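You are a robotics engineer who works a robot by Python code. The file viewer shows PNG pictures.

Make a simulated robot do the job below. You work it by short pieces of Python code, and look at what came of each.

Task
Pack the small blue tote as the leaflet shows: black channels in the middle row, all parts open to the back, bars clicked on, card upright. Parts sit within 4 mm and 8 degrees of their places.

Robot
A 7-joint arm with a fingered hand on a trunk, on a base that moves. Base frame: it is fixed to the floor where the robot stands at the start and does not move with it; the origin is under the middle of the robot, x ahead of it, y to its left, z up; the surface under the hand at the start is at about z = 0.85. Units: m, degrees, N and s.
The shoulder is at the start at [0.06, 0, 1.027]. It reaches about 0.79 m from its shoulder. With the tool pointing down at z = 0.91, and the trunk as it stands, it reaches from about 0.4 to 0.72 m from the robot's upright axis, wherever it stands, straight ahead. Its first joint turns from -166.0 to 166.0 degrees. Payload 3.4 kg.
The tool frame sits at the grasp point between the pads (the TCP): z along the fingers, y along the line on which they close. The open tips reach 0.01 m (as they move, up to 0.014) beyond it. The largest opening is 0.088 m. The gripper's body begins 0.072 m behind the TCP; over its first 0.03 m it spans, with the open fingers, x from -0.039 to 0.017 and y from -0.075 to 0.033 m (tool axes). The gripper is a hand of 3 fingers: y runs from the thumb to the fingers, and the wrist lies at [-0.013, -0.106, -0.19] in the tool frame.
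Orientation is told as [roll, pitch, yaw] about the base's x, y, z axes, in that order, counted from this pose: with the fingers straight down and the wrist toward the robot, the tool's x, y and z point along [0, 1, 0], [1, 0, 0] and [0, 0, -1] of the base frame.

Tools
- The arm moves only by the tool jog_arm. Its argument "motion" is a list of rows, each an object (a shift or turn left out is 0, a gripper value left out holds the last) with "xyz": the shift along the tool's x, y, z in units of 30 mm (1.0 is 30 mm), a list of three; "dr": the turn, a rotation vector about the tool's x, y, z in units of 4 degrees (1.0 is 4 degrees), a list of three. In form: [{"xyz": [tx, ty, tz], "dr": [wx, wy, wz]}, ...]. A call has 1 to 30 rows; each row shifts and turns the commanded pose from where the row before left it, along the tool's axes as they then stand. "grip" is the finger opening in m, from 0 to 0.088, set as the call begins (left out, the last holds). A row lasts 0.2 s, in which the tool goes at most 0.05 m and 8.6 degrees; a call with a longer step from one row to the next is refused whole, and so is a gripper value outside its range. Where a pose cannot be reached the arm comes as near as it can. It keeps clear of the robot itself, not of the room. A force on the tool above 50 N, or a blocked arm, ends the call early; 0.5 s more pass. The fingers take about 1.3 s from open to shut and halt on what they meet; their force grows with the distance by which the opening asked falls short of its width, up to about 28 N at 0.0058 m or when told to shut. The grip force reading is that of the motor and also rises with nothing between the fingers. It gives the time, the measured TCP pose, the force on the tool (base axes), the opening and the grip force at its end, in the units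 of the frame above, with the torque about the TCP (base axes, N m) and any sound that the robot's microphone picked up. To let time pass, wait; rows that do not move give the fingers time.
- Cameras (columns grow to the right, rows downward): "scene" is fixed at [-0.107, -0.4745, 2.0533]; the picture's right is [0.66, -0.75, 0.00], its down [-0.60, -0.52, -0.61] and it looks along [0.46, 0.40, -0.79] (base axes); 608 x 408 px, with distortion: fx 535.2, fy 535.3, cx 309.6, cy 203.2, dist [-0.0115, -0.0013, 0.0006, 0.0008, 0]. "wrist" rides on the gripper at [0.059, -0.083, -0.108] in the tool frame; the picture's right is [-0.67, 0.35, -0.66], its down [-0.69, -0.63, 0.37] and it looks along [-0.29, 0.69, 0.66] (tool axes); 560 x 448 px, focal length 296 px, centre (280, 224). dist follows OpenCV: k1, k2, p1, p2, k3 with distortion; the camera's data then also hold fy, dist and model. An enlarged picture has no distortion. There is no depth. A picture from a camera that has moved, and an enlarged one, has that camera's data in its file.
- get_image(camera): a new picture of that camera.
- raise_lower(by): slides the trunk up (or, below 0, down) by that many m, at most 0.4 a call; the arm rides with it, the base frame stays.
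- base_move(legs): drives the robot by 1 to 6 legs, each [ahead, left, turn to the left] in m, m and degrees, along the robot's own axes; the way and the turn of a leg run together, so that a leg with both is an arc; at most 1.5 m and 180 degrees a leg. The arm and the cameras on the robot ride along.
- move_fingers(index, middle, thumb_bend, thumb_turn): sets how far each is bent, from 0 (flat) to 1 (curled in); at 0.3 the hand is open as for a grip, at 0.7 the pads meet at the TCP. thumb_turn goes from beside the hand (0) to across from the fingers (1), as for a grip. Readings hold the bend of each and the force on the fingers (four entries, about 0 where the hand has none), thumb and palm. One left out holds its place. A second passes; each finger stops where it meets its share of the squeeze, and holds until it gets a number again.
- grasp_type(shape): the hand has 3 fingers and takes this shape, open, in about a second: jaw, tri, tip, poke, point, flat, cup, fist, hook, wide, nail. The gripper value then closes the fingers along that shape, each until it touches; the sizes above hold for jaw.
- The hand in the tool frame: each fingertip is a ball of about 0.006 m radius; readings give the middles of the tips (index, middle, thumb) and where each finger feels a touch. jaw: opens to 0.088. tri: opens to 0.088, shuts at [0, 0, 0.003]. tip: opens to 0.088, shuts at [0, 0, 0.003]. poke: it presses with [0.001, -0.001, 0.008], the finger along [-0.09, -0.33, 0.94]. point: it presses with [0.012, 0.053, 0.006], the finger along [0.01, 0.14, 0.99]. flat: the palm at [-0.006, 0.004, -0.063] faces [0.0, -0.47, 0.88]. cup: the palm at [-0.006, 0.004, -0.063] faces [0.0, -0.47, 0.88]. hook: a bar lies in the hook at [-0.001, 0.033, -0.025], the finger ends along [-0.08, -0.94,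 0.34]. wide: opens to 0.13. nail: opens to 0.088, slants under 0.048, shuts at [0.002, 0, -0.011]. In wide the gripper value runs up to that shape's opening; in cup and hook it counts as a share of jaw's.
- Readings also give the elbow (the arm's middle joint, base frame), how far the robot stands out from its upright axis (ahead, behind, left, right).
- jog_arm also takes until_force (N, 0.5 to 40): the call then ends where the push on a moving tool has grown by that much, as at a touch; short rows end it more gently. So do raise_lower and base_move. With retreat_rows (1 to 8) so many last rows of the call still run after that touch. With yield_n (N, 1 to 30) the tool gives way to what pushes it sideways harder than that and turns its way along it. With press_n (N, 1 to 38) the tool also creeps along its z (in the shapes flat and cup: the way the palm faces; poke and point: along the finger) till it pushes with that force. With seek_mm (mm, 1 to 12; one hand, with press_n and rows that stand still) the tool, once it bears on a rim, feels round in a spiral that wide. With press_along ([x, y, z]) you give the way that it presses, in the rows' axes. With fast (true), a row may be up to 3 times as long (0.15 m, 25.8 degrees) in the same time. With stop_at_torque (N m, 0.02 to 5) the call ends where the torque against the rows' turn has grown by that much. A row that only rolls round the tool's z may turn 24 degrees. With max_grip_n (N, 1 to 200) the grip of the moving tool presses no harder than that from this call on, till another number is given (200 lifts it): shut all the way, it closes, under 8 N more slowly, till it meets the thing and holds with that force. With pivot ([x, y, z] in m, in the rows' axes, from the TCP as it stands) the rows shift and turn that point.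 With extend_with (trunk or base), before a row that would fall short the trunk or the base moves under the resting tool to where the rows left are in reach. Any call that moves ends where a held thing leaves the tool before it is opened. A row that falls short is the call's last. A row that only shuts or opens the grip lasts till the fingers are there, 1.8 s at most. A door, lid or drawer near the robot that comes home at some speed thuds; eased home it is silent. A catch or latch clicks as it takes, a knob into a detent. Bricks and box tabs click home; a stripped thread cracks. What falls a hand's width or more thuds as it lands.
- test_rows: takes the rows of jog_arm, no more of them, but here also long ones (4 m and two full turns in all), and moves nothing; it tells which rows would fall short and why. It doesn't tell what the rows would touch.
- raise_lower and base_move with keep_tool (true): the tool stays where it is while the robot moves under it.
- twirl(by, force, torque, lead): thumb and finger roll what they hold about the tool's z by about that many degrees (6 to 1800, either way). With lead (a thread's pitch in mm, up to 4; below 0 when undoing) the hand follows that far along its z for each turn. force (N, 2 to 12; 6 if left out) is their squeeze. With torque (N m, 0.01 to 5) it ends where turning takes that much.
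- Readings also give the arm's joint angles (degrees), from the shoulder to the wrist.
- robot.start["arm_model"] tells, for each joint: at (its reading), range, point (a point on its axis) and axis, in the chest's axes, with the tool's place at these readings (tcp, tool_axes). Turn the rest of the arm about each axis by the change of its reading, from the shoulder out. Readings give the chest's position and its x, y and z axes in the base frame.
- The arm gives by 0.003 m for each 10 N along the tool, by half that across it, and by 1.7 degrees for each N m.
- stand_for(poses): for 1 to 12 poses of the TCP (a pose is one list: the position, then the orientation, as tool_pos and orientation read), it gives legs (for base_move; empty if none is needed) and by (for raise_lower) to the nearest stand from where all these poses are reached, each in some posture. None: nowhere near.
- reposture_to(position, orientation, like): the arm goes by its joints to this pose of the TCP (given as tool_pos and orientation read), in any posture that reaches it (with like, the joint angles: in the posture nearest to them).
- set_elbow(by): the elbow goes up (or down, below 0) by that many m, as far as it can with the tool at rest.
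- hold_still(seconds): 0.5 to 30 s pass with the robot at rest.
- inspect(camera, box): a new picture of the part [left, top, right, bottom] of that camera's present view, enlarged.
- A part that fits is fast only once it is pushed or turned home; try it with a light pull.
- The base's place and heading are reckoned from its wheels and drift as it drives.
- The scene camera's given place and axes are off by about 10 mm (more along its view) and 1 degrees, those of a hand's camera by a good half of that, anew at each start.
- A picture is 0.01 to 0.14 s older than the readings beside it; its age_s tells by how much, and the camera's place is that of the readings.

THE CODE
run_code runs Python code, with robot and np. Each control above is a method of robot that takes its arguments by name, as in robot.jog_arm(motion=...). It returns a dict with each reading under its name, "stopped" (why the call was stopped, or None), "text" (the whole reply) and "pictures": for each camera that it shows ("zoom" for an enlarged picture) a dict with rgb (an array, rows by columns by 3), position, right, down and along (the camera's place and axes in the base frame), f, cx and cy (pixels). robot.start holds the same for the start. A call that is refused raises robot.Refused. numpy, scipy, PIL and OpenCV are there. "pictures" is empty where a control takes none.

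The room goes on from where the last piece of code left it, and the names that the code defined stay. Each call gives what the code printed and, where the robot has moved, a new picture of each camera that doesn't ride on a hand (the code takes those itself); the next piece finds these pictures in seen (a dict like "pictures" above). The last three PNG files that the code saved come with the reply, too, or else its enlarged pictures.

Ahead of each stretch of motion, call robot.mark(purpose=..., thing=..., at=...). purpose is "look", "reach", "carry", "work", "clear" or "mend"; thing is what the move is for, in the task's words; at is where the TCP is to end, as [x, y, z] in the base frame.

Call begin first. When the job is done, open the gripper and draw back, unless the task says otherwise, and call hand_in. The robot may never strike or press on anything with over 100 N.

Request:
begin()

```text
The code runs in /workdir/runs/start0.
time_s: 0.0
tool_pos: [0.4449, 0.1108, 1.1461]
orientation: [0.0, 0.0, -0.1]
force: [-0.3, -0.6, 1.0]
ft_torque: [0.04, 0.02, 0.0]
gripper_width: 0.0877
grip_force: 0.1
shape: jaw
bend: [0.3, 0.3, 0.3, 0.97]
finger forces: [0.1, 0.0, 0.0, 0.0, 0.0, 0.0]
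fingertips: [[0.0052, 0.0491, 0.0026], [-0.0092, 0.0502, 0.003], [-0.0003, -0.0505, 0.0002]]
joint angles: [-14.4, -10.5, 4.0, 98.2, -12.3, 57.4, 22.0]
elbow: [0.0459, -0.0013, 1.2887]
trunk travel left (down, up): [-0.5, 0.09]
robot x, y, heading: [-0.0004, -0.0032, -0.1]
stands out: [0.508, 0.245, 0.239, 0.237]
chest position: [0.0, 0.0004, 1.0262]
chest axes: [[1.0, 0.0, 0.0006], [0.0, 1.0, -0.0007], [-0.0006, 0.0007, 1.0]]
at 0 s; pictures: scene
```

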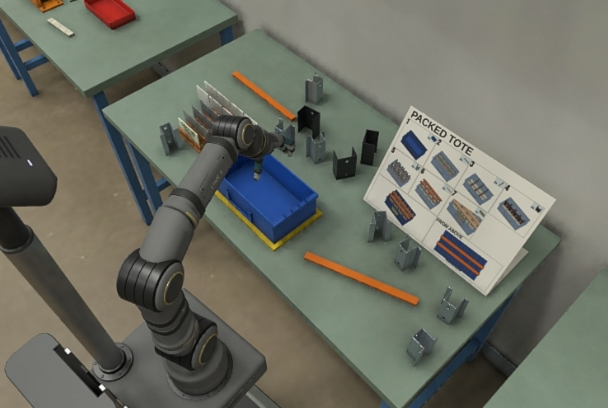

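```python
import numpy as np, cv2
from PIL import Image
print(robot.start.keys())
print(robot.start['text'])
print(robot.start['arm_model'])
for k,v in robot.start['pictures'].items():
    print(k,{a:b for a,b in v.items() if a!='rgb'})
r=robot.inspect(camera='scene',box=[360,100,560,300])
print(r['text'])
z=r['pictures']['zoom']
print(z['rgb'].shape)
Image.fromarray(z['rgb']).save('leaf.png')
r=robot.get_image(camera='wrist')
w0=r['pictures']['wrist']
Image.fromarray(w0['rgb']).save('w0.png')
print({a:b for a,b in w0.items() if a!='rgb'})
```

```text
dict_keys(['stopped', 'text', 'time_s', 'tool_pos', 'orientation', 'force', 'ft_torque', 'gripper_width', 'grip_force', 'shape', 'bend', 'finger forces', 'fingertips', 'joint angles', 'elbow', 'trunk travel left (down, up)', 'robot x, y, heading', 'stands out', 'chest position', 'chest axes', 'pictures', 'arm_model'])
time_s: 0.0
tool_pos: [0.4449, 0.1108, 1.1461]
orientation: [0.0, 0.0, -0.1]
force: [-0.3, -0.6, 1.0]
ft_torque: [0.04, 0.02, 0.0]
gripper_width: 0.0877
grip_force: 0.1
shape: jaw
bend: [0.3, 0.3, 0.3, 0.97]
finger forces: [0.1, 0.0, 0.0, 0.0, 0.0, 0.0]
fingertips: [[0.0052, 0.0491, 0.0026], [-0.0092, 0.0502, 0.003], [-0.0003, -0.0505, 0.0002]]
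joint angles: [-14.4, -10.5, 4.0, 98.2, -12.3, 57.4, 22.0]
elbow: [0.0459, -0.0013, 1.2887]
trunk travel left (down, up): [-0.5, 0.09]
robot x, y, heading: [-0.0004, -0.0032, -0.1]
stands out: [0.508, 0.245, 0.239, 0.237]
chest position: [0.0, 0.0004, 1.0262]
chest axes: [[1.0, 0.0, 0.0006], [0.0, 1.0, -0.0007], [-0.0006, 0.0007, 1.0]]
{'at': [-14.44, -10.45, 4.0, 98.19, -12.31, 57.35, 22.0], 'range': [[-164.0, 164.0], [-84.0, 118.0], [-147.0, 147.0], [2.0, 147.0], [-164.0, 164.0], [-115.0, 115.0], [-172.0, 172.0]], 'point': [[0.0605, -0.0006, -0.1532], [0.0606, -0.0007, 0.0003], [0.0469, -0.0043, 0.0771], [0.0469, -0.0019, 0.2626], [0.1398, 0.0294, 0.3007], [0.34, 0.096, 0.3088], [0.3821, 0.096, 0.2529]], 'axis': [[-0.0006, 0.0007, -1.0], [-0.2493, 0.9684, 0.0008], [-0.1752, -0.0459, 0.9835], [-0.3152, 0.949, -0.0119], [0.9482, 0.3154, 0.0387], [-0.2993, 0.9273, -0.2247], [0.6014, 0.0005, -0.7989]], 'slides': [False, False, False, False, False, False, False], 'tcp': [0.4459, 0.1088, 0.119], 'tool_axes': [[0.0, 1.0, 0.0007], [1.0, 0.0, -0.0005], [-0.0005, 0.0007, -1.0]]}
scene {'position': array([-0.107 , -0.4745,  2.0533]), 'right': array([ 0.657 , -0.7539,  0.    ]), 'down': array([-0.5962, -0.5195, -0.6121]), 'along': array([ 0.4615,  0.4021, -0.7908]), 'f': 535.2, 'cx': 309.6, 'cy': 203.2, 'fy': 535.3, 'dist': array([-0.0115, -0.0013,  0.0006,  0.0008,  0.    ]), 'model': 'radial', 'age_s': 0.041}
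wrist {'position': array([0.3618, 0.1694, 1.2537]), 'right': array([ 0.3481, -0.67  ,  0.6558]), 'down': array([-0.6296, -0.6853, -0.366 ]), 'along': array([ 0.6946, -0.2855, -0.6603]), 'f': 296.2, 'cx': 280.0, 'cy': 224.0, 'age_s': 0.05}
2.04 times; it has an f, cx and cy of its own
(410, 608, 3)
{'position': array([0.3618, 0.1694, 1.2537]), 'right': array([ 0.3481, -0.67  ,  0.6558]), 'down': array([-0.6296, -0.6853, -0.366 ]), 'along': array([ 0.6946, -0.2855, -0.6603]), 'f': 296.2, 'cx': 280.0, 'cy': 224.0, 'age_s': 0.05}
at 0 s; pictures: leaf.png, w0.png
```

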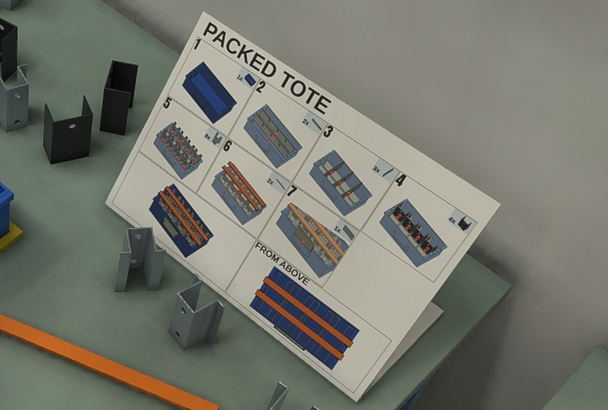

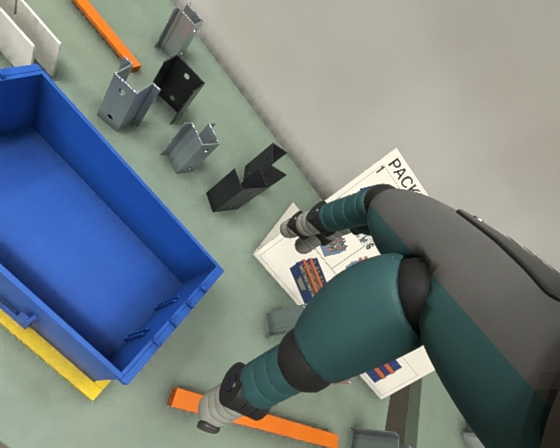

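```python
def zoom(cam,box,name=None):
    r=robot.inspect(camera=cam,box=box)
    z=r['pictures']['zoom']
    if name: Image.fromarray(z['rgb']).save(name)
    return z
zs=[]
z1=zoom('scene',[385,115,475,180],'l1.png')
z2=zoom('scene',[375,150,475,230],'l2.png')
z3=zoom('scene',[440,160,540,235],'l3.png')
```

```text
at 0 s; pictures: l1.png, l2.png, l3.png
```

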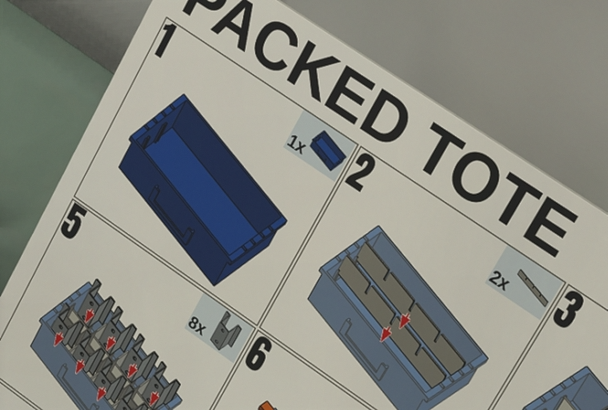

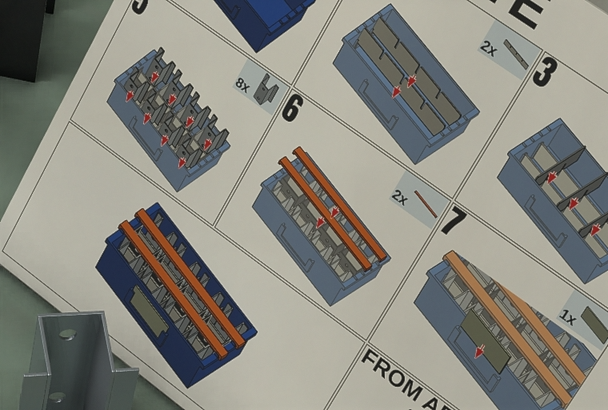

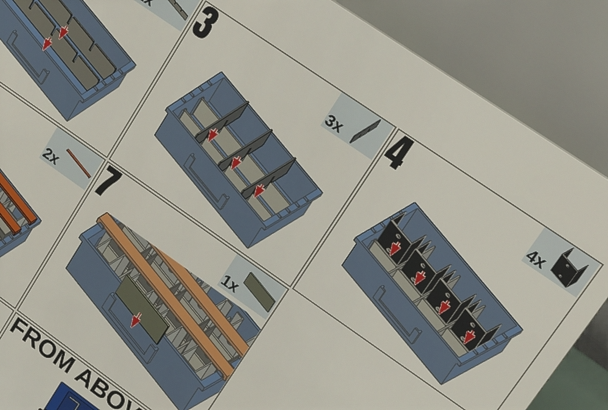

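```python
z1=zoom('scene',[140,60,280,170],'a1.png')
z2=zoom('scene',[260,60,400,190],'a2.png')
z3=zoom('scene',[330,200,500,380],'a3.png')
```

```text
at 0 s; pictures: a1.png, a2.png, a3.png
```

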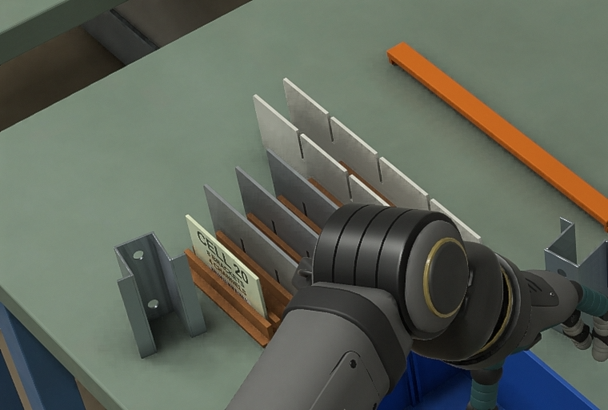

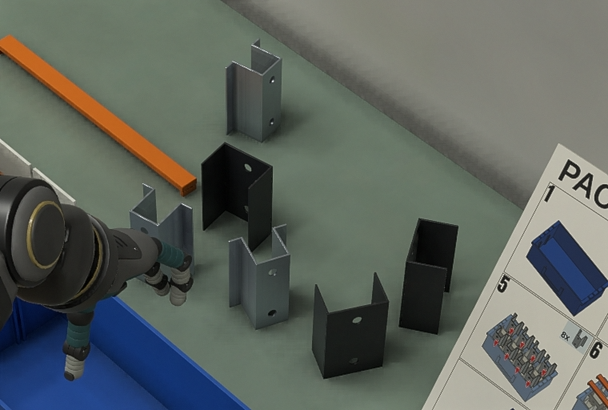

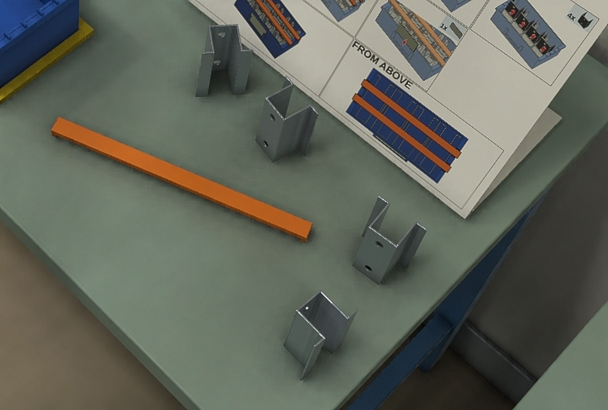

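```python
z1=zoom('scene',[205,140,335,260],'a1.png')
z2=zoom('scene',[420,215,500,290],'a2.png')
z3=zoom('scene',[375,185,425,230],'a3.png')
```

```text
at 0 s; pictures: a1.png, a2.png, a3.png
```

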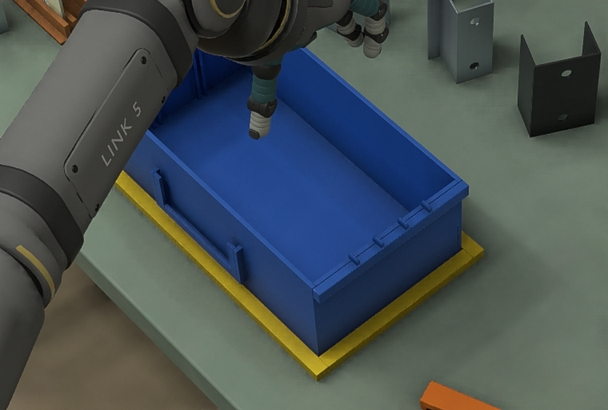

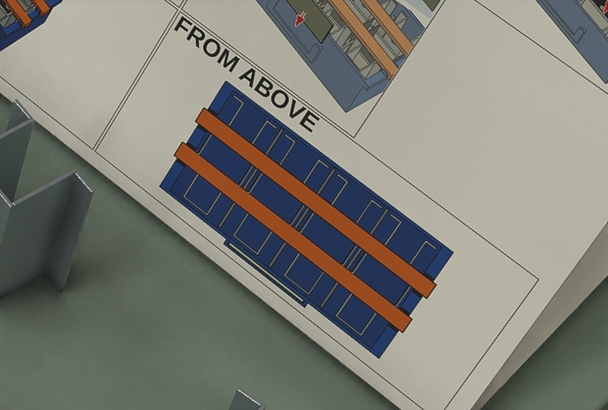

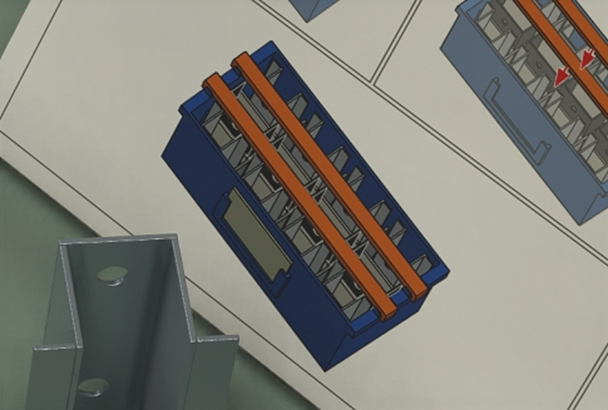

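```python
print({a:b for a,b in z2.items() if a!='rgb'})
def camR(c): return np.array([c['right'],c['down'],c['along']])
def proj(c,P):
    P=np.atleast_2d(np.array(P,float))
    q=(P-c['position'])@camR(c).T
    x=q[:,0]/q[:,2]; y=q[:,1]/q[:,2]
    if 'dist' in c and c['dist'] is not None:
        k1,k2,p1,p2,k3=c['dist']; r2=x*x+y*y; d=1+k1*r2+k2*r2*r2+k3*r2**3
        x,y=x*d+2*p1*x*y+p2*(r2+2*x*x), y*d+p1*(r2+2*y*y)+2*p2*x*y
    return np.stack([c['f']*x+c['cx'],c.get('fy',c['f'])*y+c['cy']],1)
def ray(c,u,v):
    x=(u-c['cx'])/c['f']; y=(v-c['cy'])/c.get('fy',c['f'])
    if 'dist' in c and c['dist'] is not None:
        p=cv2.undistortPoints(np.array([[[x,y]]],float),np.eye(3),np.array(c['dist']))[0,0]; x,y=p
    d=camR(c).T@np.array([x,y,1.0]); return d/np.linalg.norm(d)
def onz(c,u,v,z):
    d=ray(c,u,v); return c['position']+d*(z-c['position'][2])/d[2]
def mosaic(cam,box,S=6):
    # big undistorted picture made out of enlarged tiles
    base=robot.get_image(camera=cam)['pictures'][cam]
    H,W=base['rgb'].shape[:2]
    l,t,r_,b=box
    big={k:v for k,v in base.items() if k not in('rgb','dist','fy','model')}
    big['f']=base['f']*S; big['cx']=(base['cx']-l)*S; big['cy']=(base['cy']-t)*S
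    w=int((r_-l)*S); h=int((b-t)*S)
    acc=np.zeros((h,w,3),np.float32); ws=np.zeros((h,w),np.float32)
    tw=int(W/S); th=int(H/S)
    xs=np.linspace(l,max(l,r_-tw),int(np.ceil(max(0,(r_-l-tw))/(tw*0.85)))+1)
    ys=np.linspace(t,max(t,b-th),int(np.ceil(max(0,(b-t-th))/(th*0.85)))+1)
    Kb=np.array([[big['f'],0,big['cx']],[0,big['f'],big['cy']],[0,0,1]])
    for y in ys:
        for x in xs:
            z=robot.inspect(camera=cam,box=[int(x),int(y),min(W,int(x)+tw),min(H,int(y)+th)])['pictures']['zoom']
            Kz=np.array([[z['f'],0,z['cx']],[0,z['f'],z['cy']],[0,0,1]])
            Hm=Kb@camR(big)@camR(z).T@np.linalg.inv(Kz)
            hh,ww=z['rgb'].shape[:2]
            wt=np.minimum.outer(np.minimum(np.arange(hh)+1,hh-np.arange(hh)),np.minimum(np.arange(ww)+1,ww-np.arange(ww))).astype(np.float32)
            wt=np.minimum(wt,30)
            wi=cv2.warpPerspective(wt,Hm,(w,h))
            acc+=cv2.warpPerspective(z['rgb'].astype(np.float32),Hm,(w,h),borderMode=cv2.BORDER_REPLICATE)*wi[...,None]; ws+=wi
    big['rgb']=(acc/np.maximum(ws,1e-6)[...,None]).clip(0,255).astype(np.uint8)
    return big
import time
t0=time.time()
M0=mosaic('scene',[130,50,570,390])
print(time.time()-t0,M0['rgb'].shape)
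Image.fromarray(M0['rgb']).save('M0.png')
```

```text
{'position': array([-0.107 , -0.4745,  2.0533]), 'right': array([ 0.657 , -0.7539,  0.    ]), 'down': array([-0.5962, -0.5195, -0.6121]), 'along': array([ 0.4615,  0.4021, -0.7908]), 'f': 2921.4, 'cx': -517.3, 'cy': -64.5, 'age_s': 0.041}
51.320122957229614 (2040, 2640, 3)
at 0 s; pictures: none, as the robot has not moved
```

```python
def crop(c,box,name,scale=1):
    im=Image.fromarray(c['rgb']).crop(box)
    if scale!=1: im=im.resize((int(im.width*scale),int(im.height*scale)),Image.LANCZOS)
    im.save(name)
def s2m(u,v): return ((u-130)*6,(v-50)*6)
src=np.float32([s2m(411.5,106),s2m(556,200),s2m(486,296),s2m(363.5,199.5)])
dst=np.float32([[0,0],[1800,0],[1800,1270],[0,1270]])
Hm=cv2.getPerspectiveTransform(src,dst)
L=cv2.warpPerspective(M0['rgb'],Hm,(1800,1270),flags=cv2.INTER_CUBIC)
Image.fromarray(L).save('L.png')
Image.fromarray(L[820:1250,900:1750]).resize((1700,860),Image.LANCZOS).save('L2.png')
Image.fromarray(M0['rgb']).resize((1650,1275),Image.LANCZOS).save('M0s.png')
```

```text
at 0 s; pictures: L.png, L2.png, M0s.png
```

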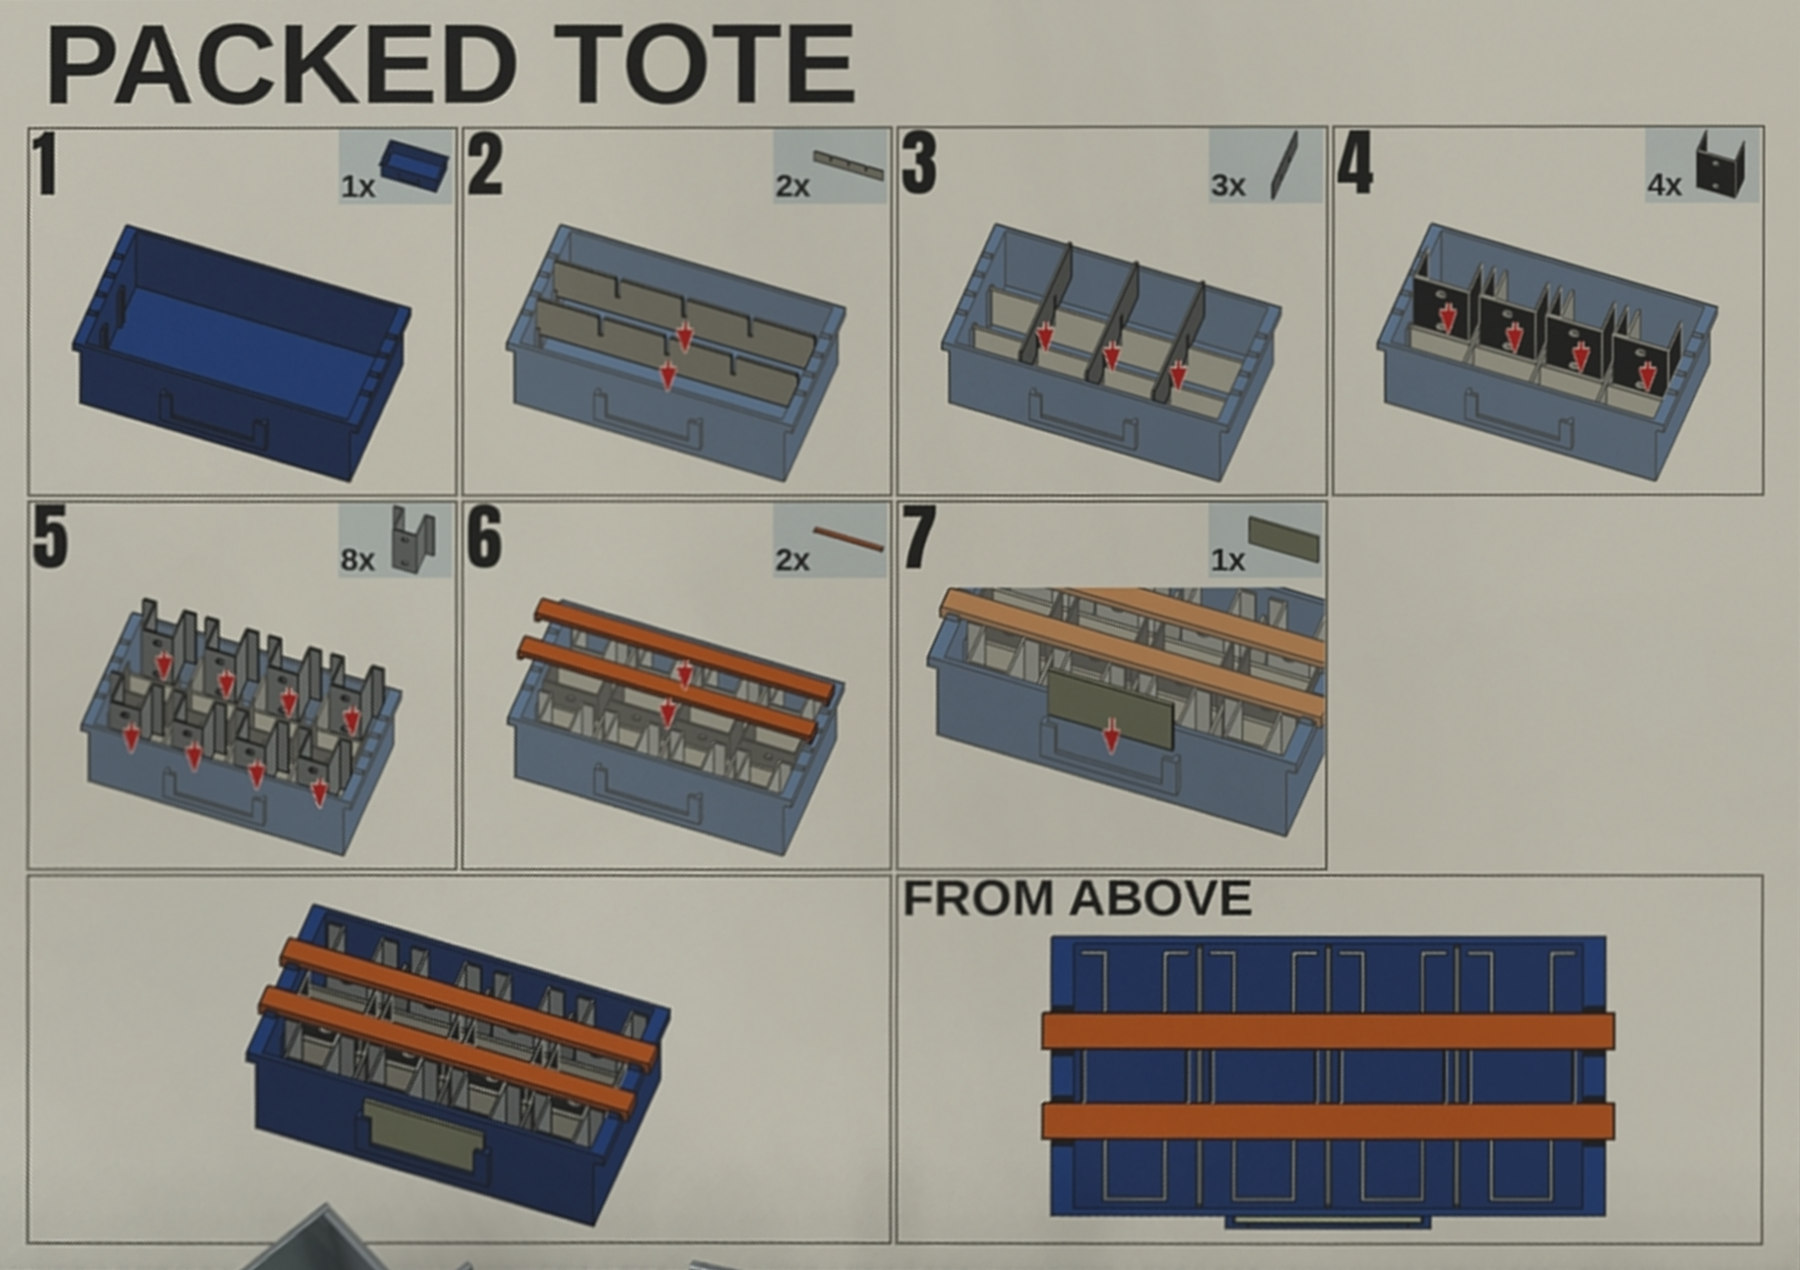

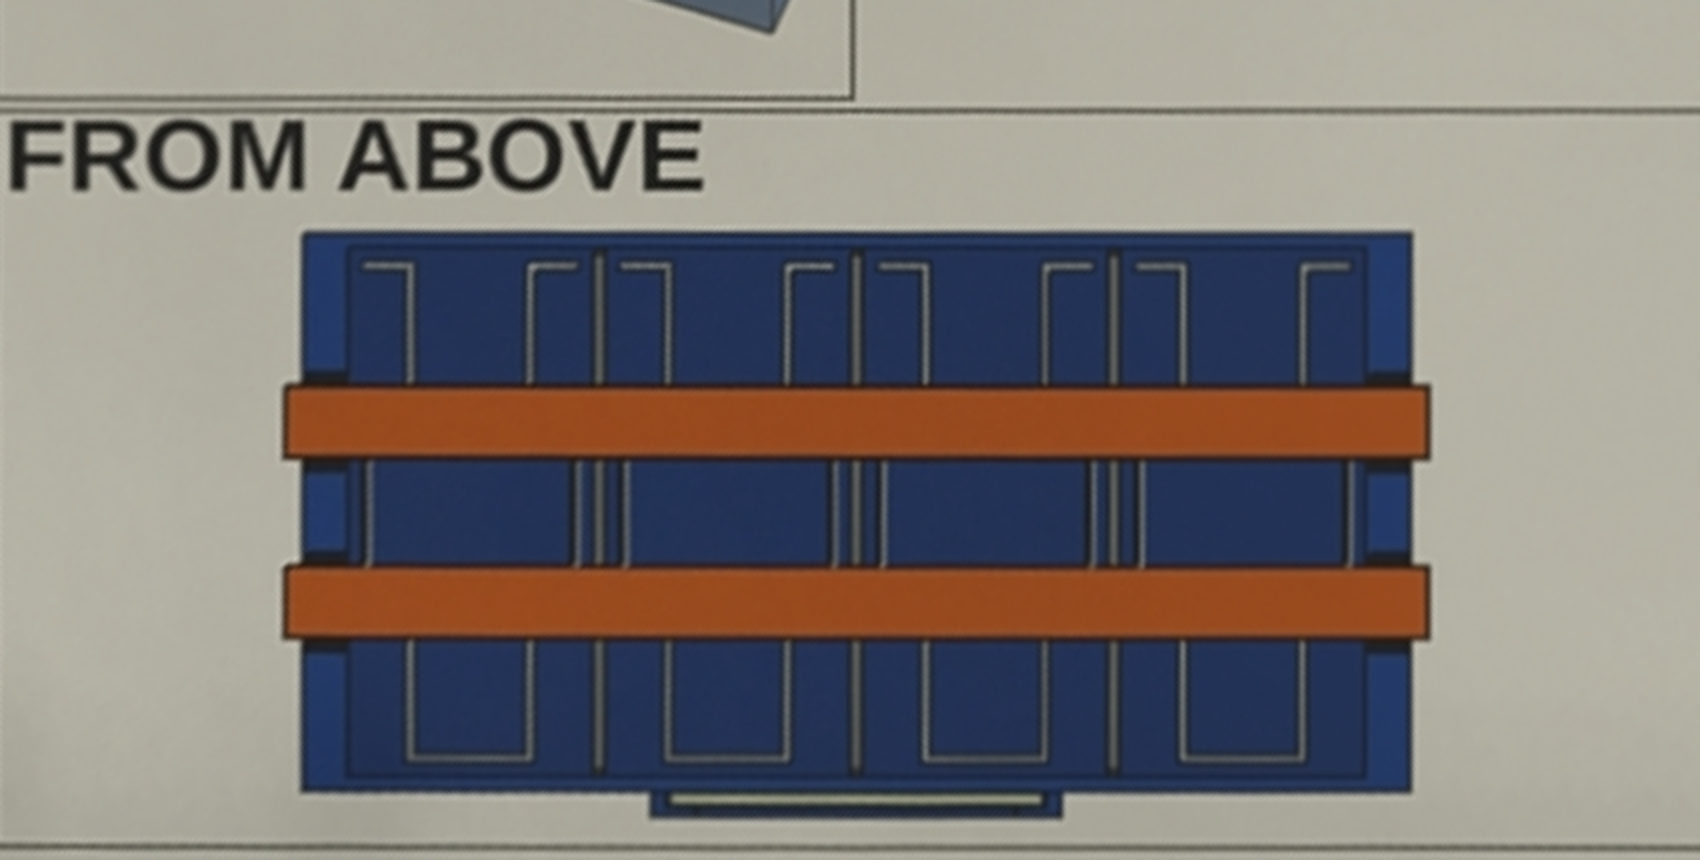

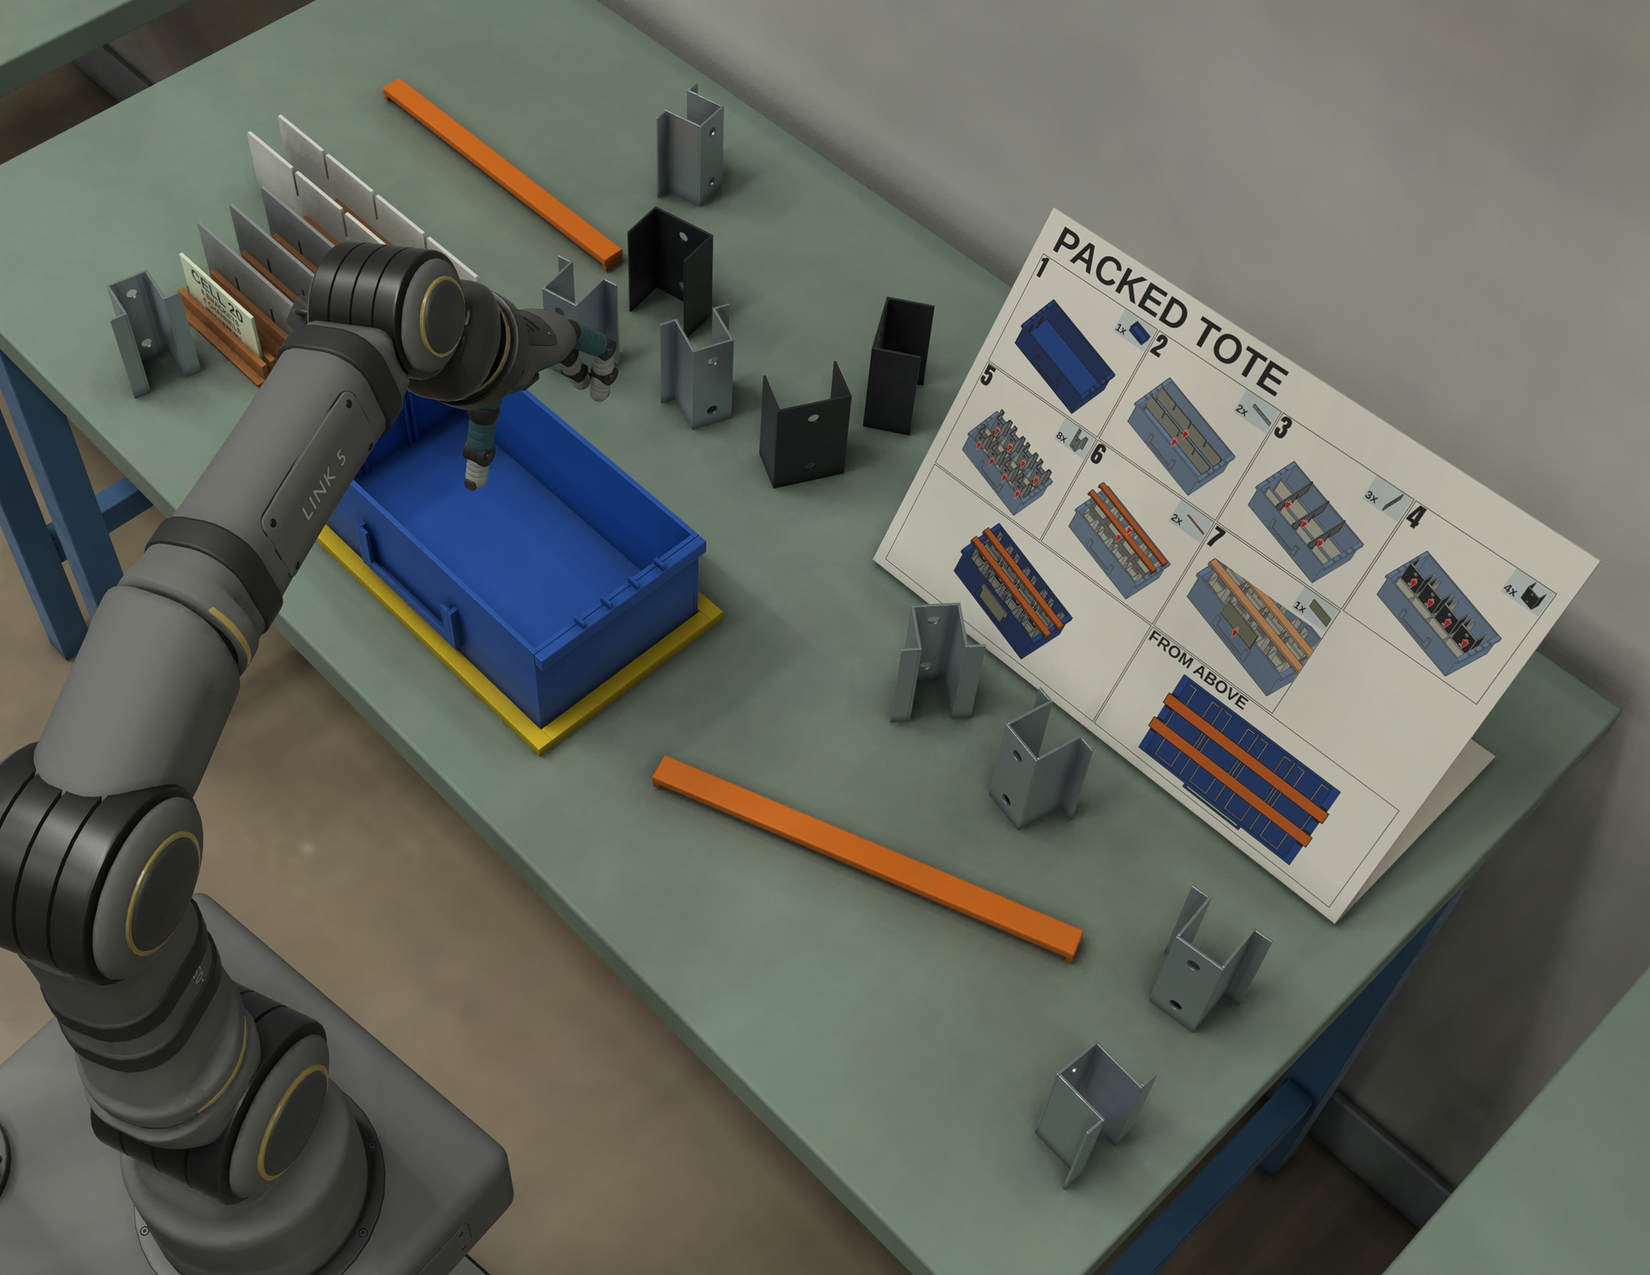

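```python
t0=time.time()
W0=mosaic('wrist',[0,0,560,448],S=3)
print(time.time()-t0)
Image.fromarray(W0['rgb']).save('W0.png')
```

```text
15.135404109954834
at 0 s; pictures: W0.png
```

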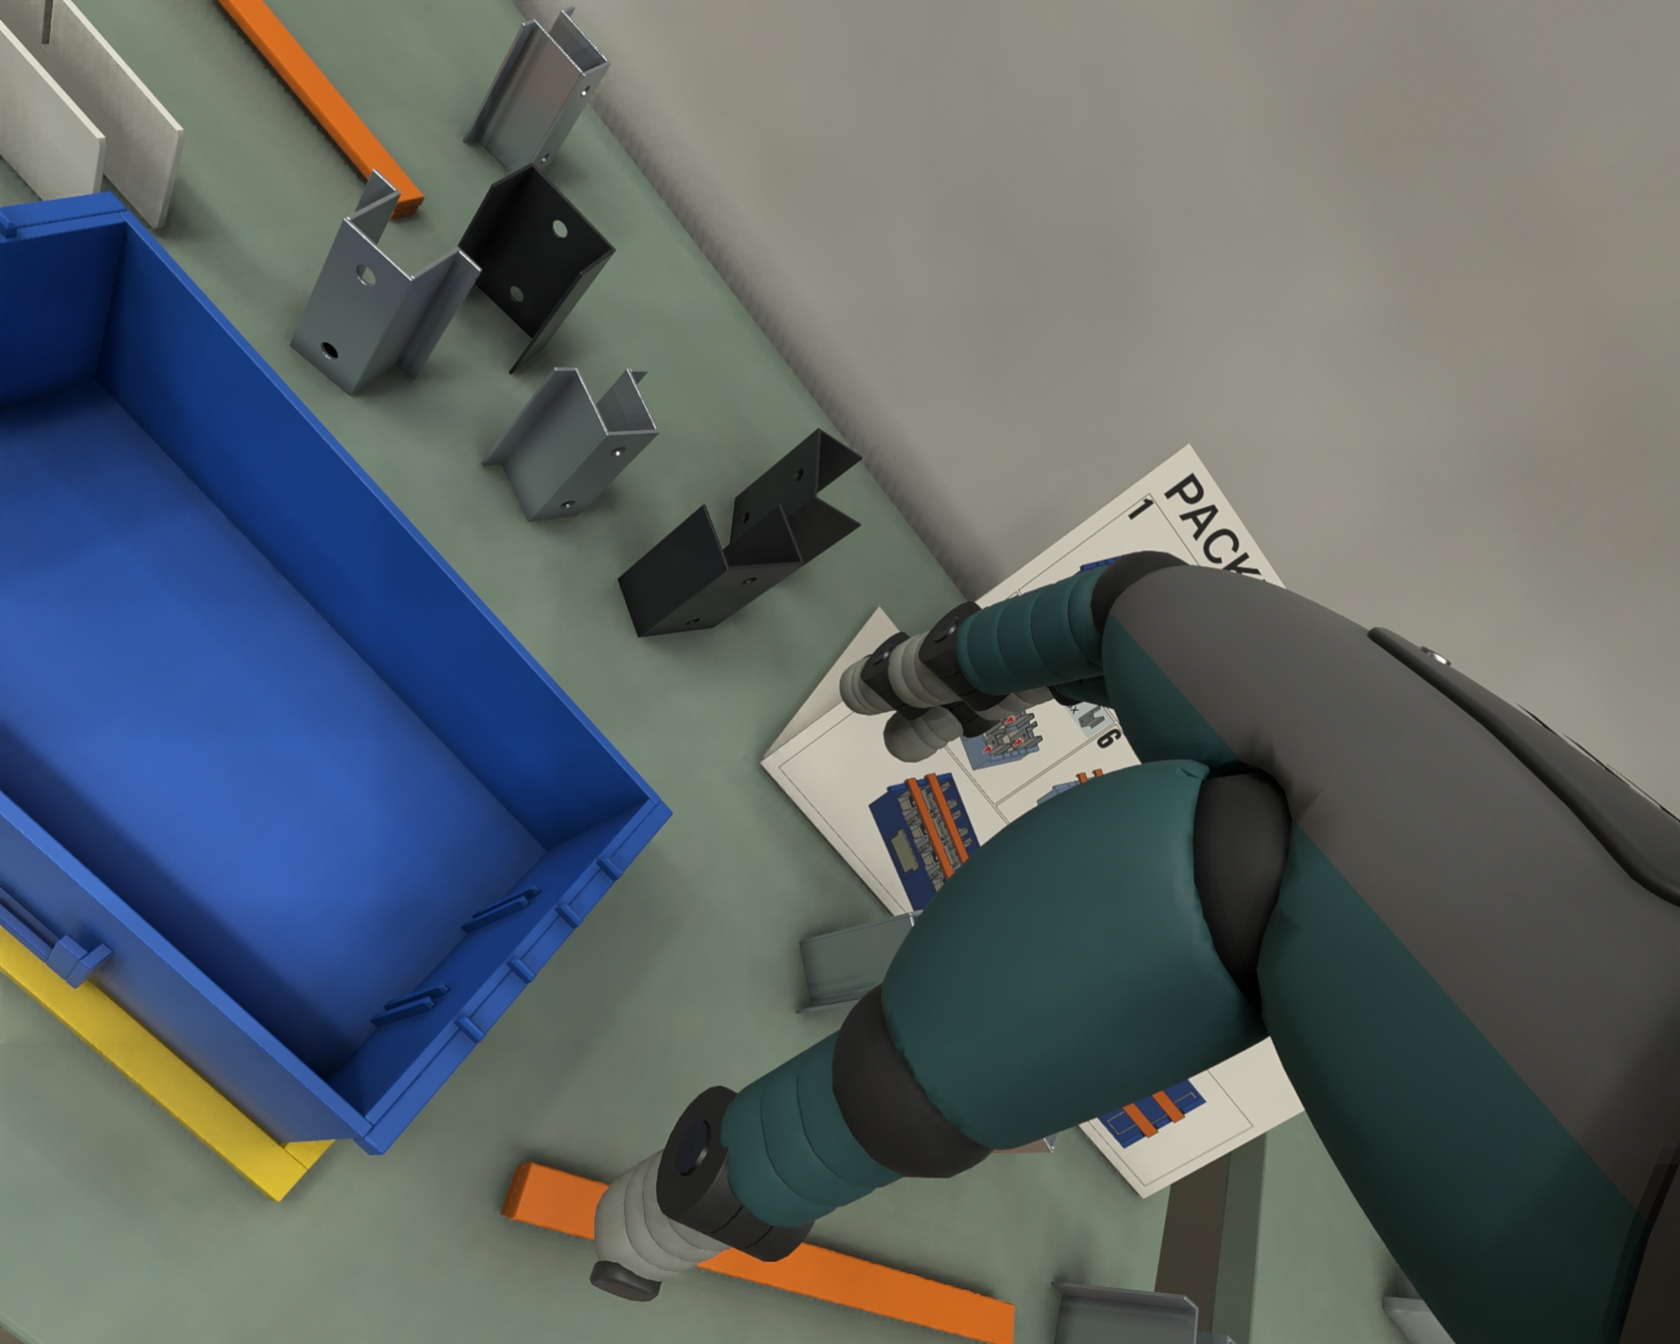

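```python
from PIL import ImageDraw
def gcrop(c,box,name,scale=2,step=50,pts=None,lines=None,gamma=1.0,grid=True):
    l,t,r_,b=[int(v) for v in box]
    im=Image.fromarray(c['rgb']).crop((l,t,r_,b)).resize((int((r_-l)*scale),int((b-t)*scale)),Image.BICUBIC)
    if gamma!=1: im=Image.fromarray((255*(np.array(im)/255.)**gamma).astype(np.uint8))
    d=ImageDraw.Draw(im,'RGBA')
    T=lambda u,v:((u-l+0.5)*scale-0.5,(v-t+0.5)*scale-0.5)
    for x in range((l//step+1)*step,r_,step):
        X=T(x,0)[0]
        d.line([X,0,X,im.height if grid else 8],fill=(255,255,0,60 if grid else 255)); d.text((X+2,2),str(x),fill=(255,255,0,255))
    for y in range((t//step+1)*step,b,step):
        Y=T(0,y)[1]
        d.line([0,Y,im.width if grid else 8,Y],fill=(255,255,0,60 if grid else 255)); d.text((2,Y+2),str(y),fill=(255,255,0,255))
    if lines is not None:
        for a,b_ in lines:
            d.line([*T(*a),*T(*b_)],fill=(255,40,40,200),width=1)
    if pts is not None:
        for p in pts:
            X,Y=T(*p); d.line([X-5,Y,X+5,Y],fill=(255,0,255,255)); d.line([X,Y-5,X,Y+5],fill=(255,0,255,255))
    im.save(name)
    return im
gcrop(M0,(480,580,1200,1230),'a1.png',2,gamma=0.7)
gcrop(M0,(130,100,1050,680),'a2.png',1.8,gamma=0.8)
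gcrop(M0,(820,100,1540,820),'a3.png',2,gamma=0.6)
```

```text
at 0 s; pictures: a1.png, a2.png, a3.png
```

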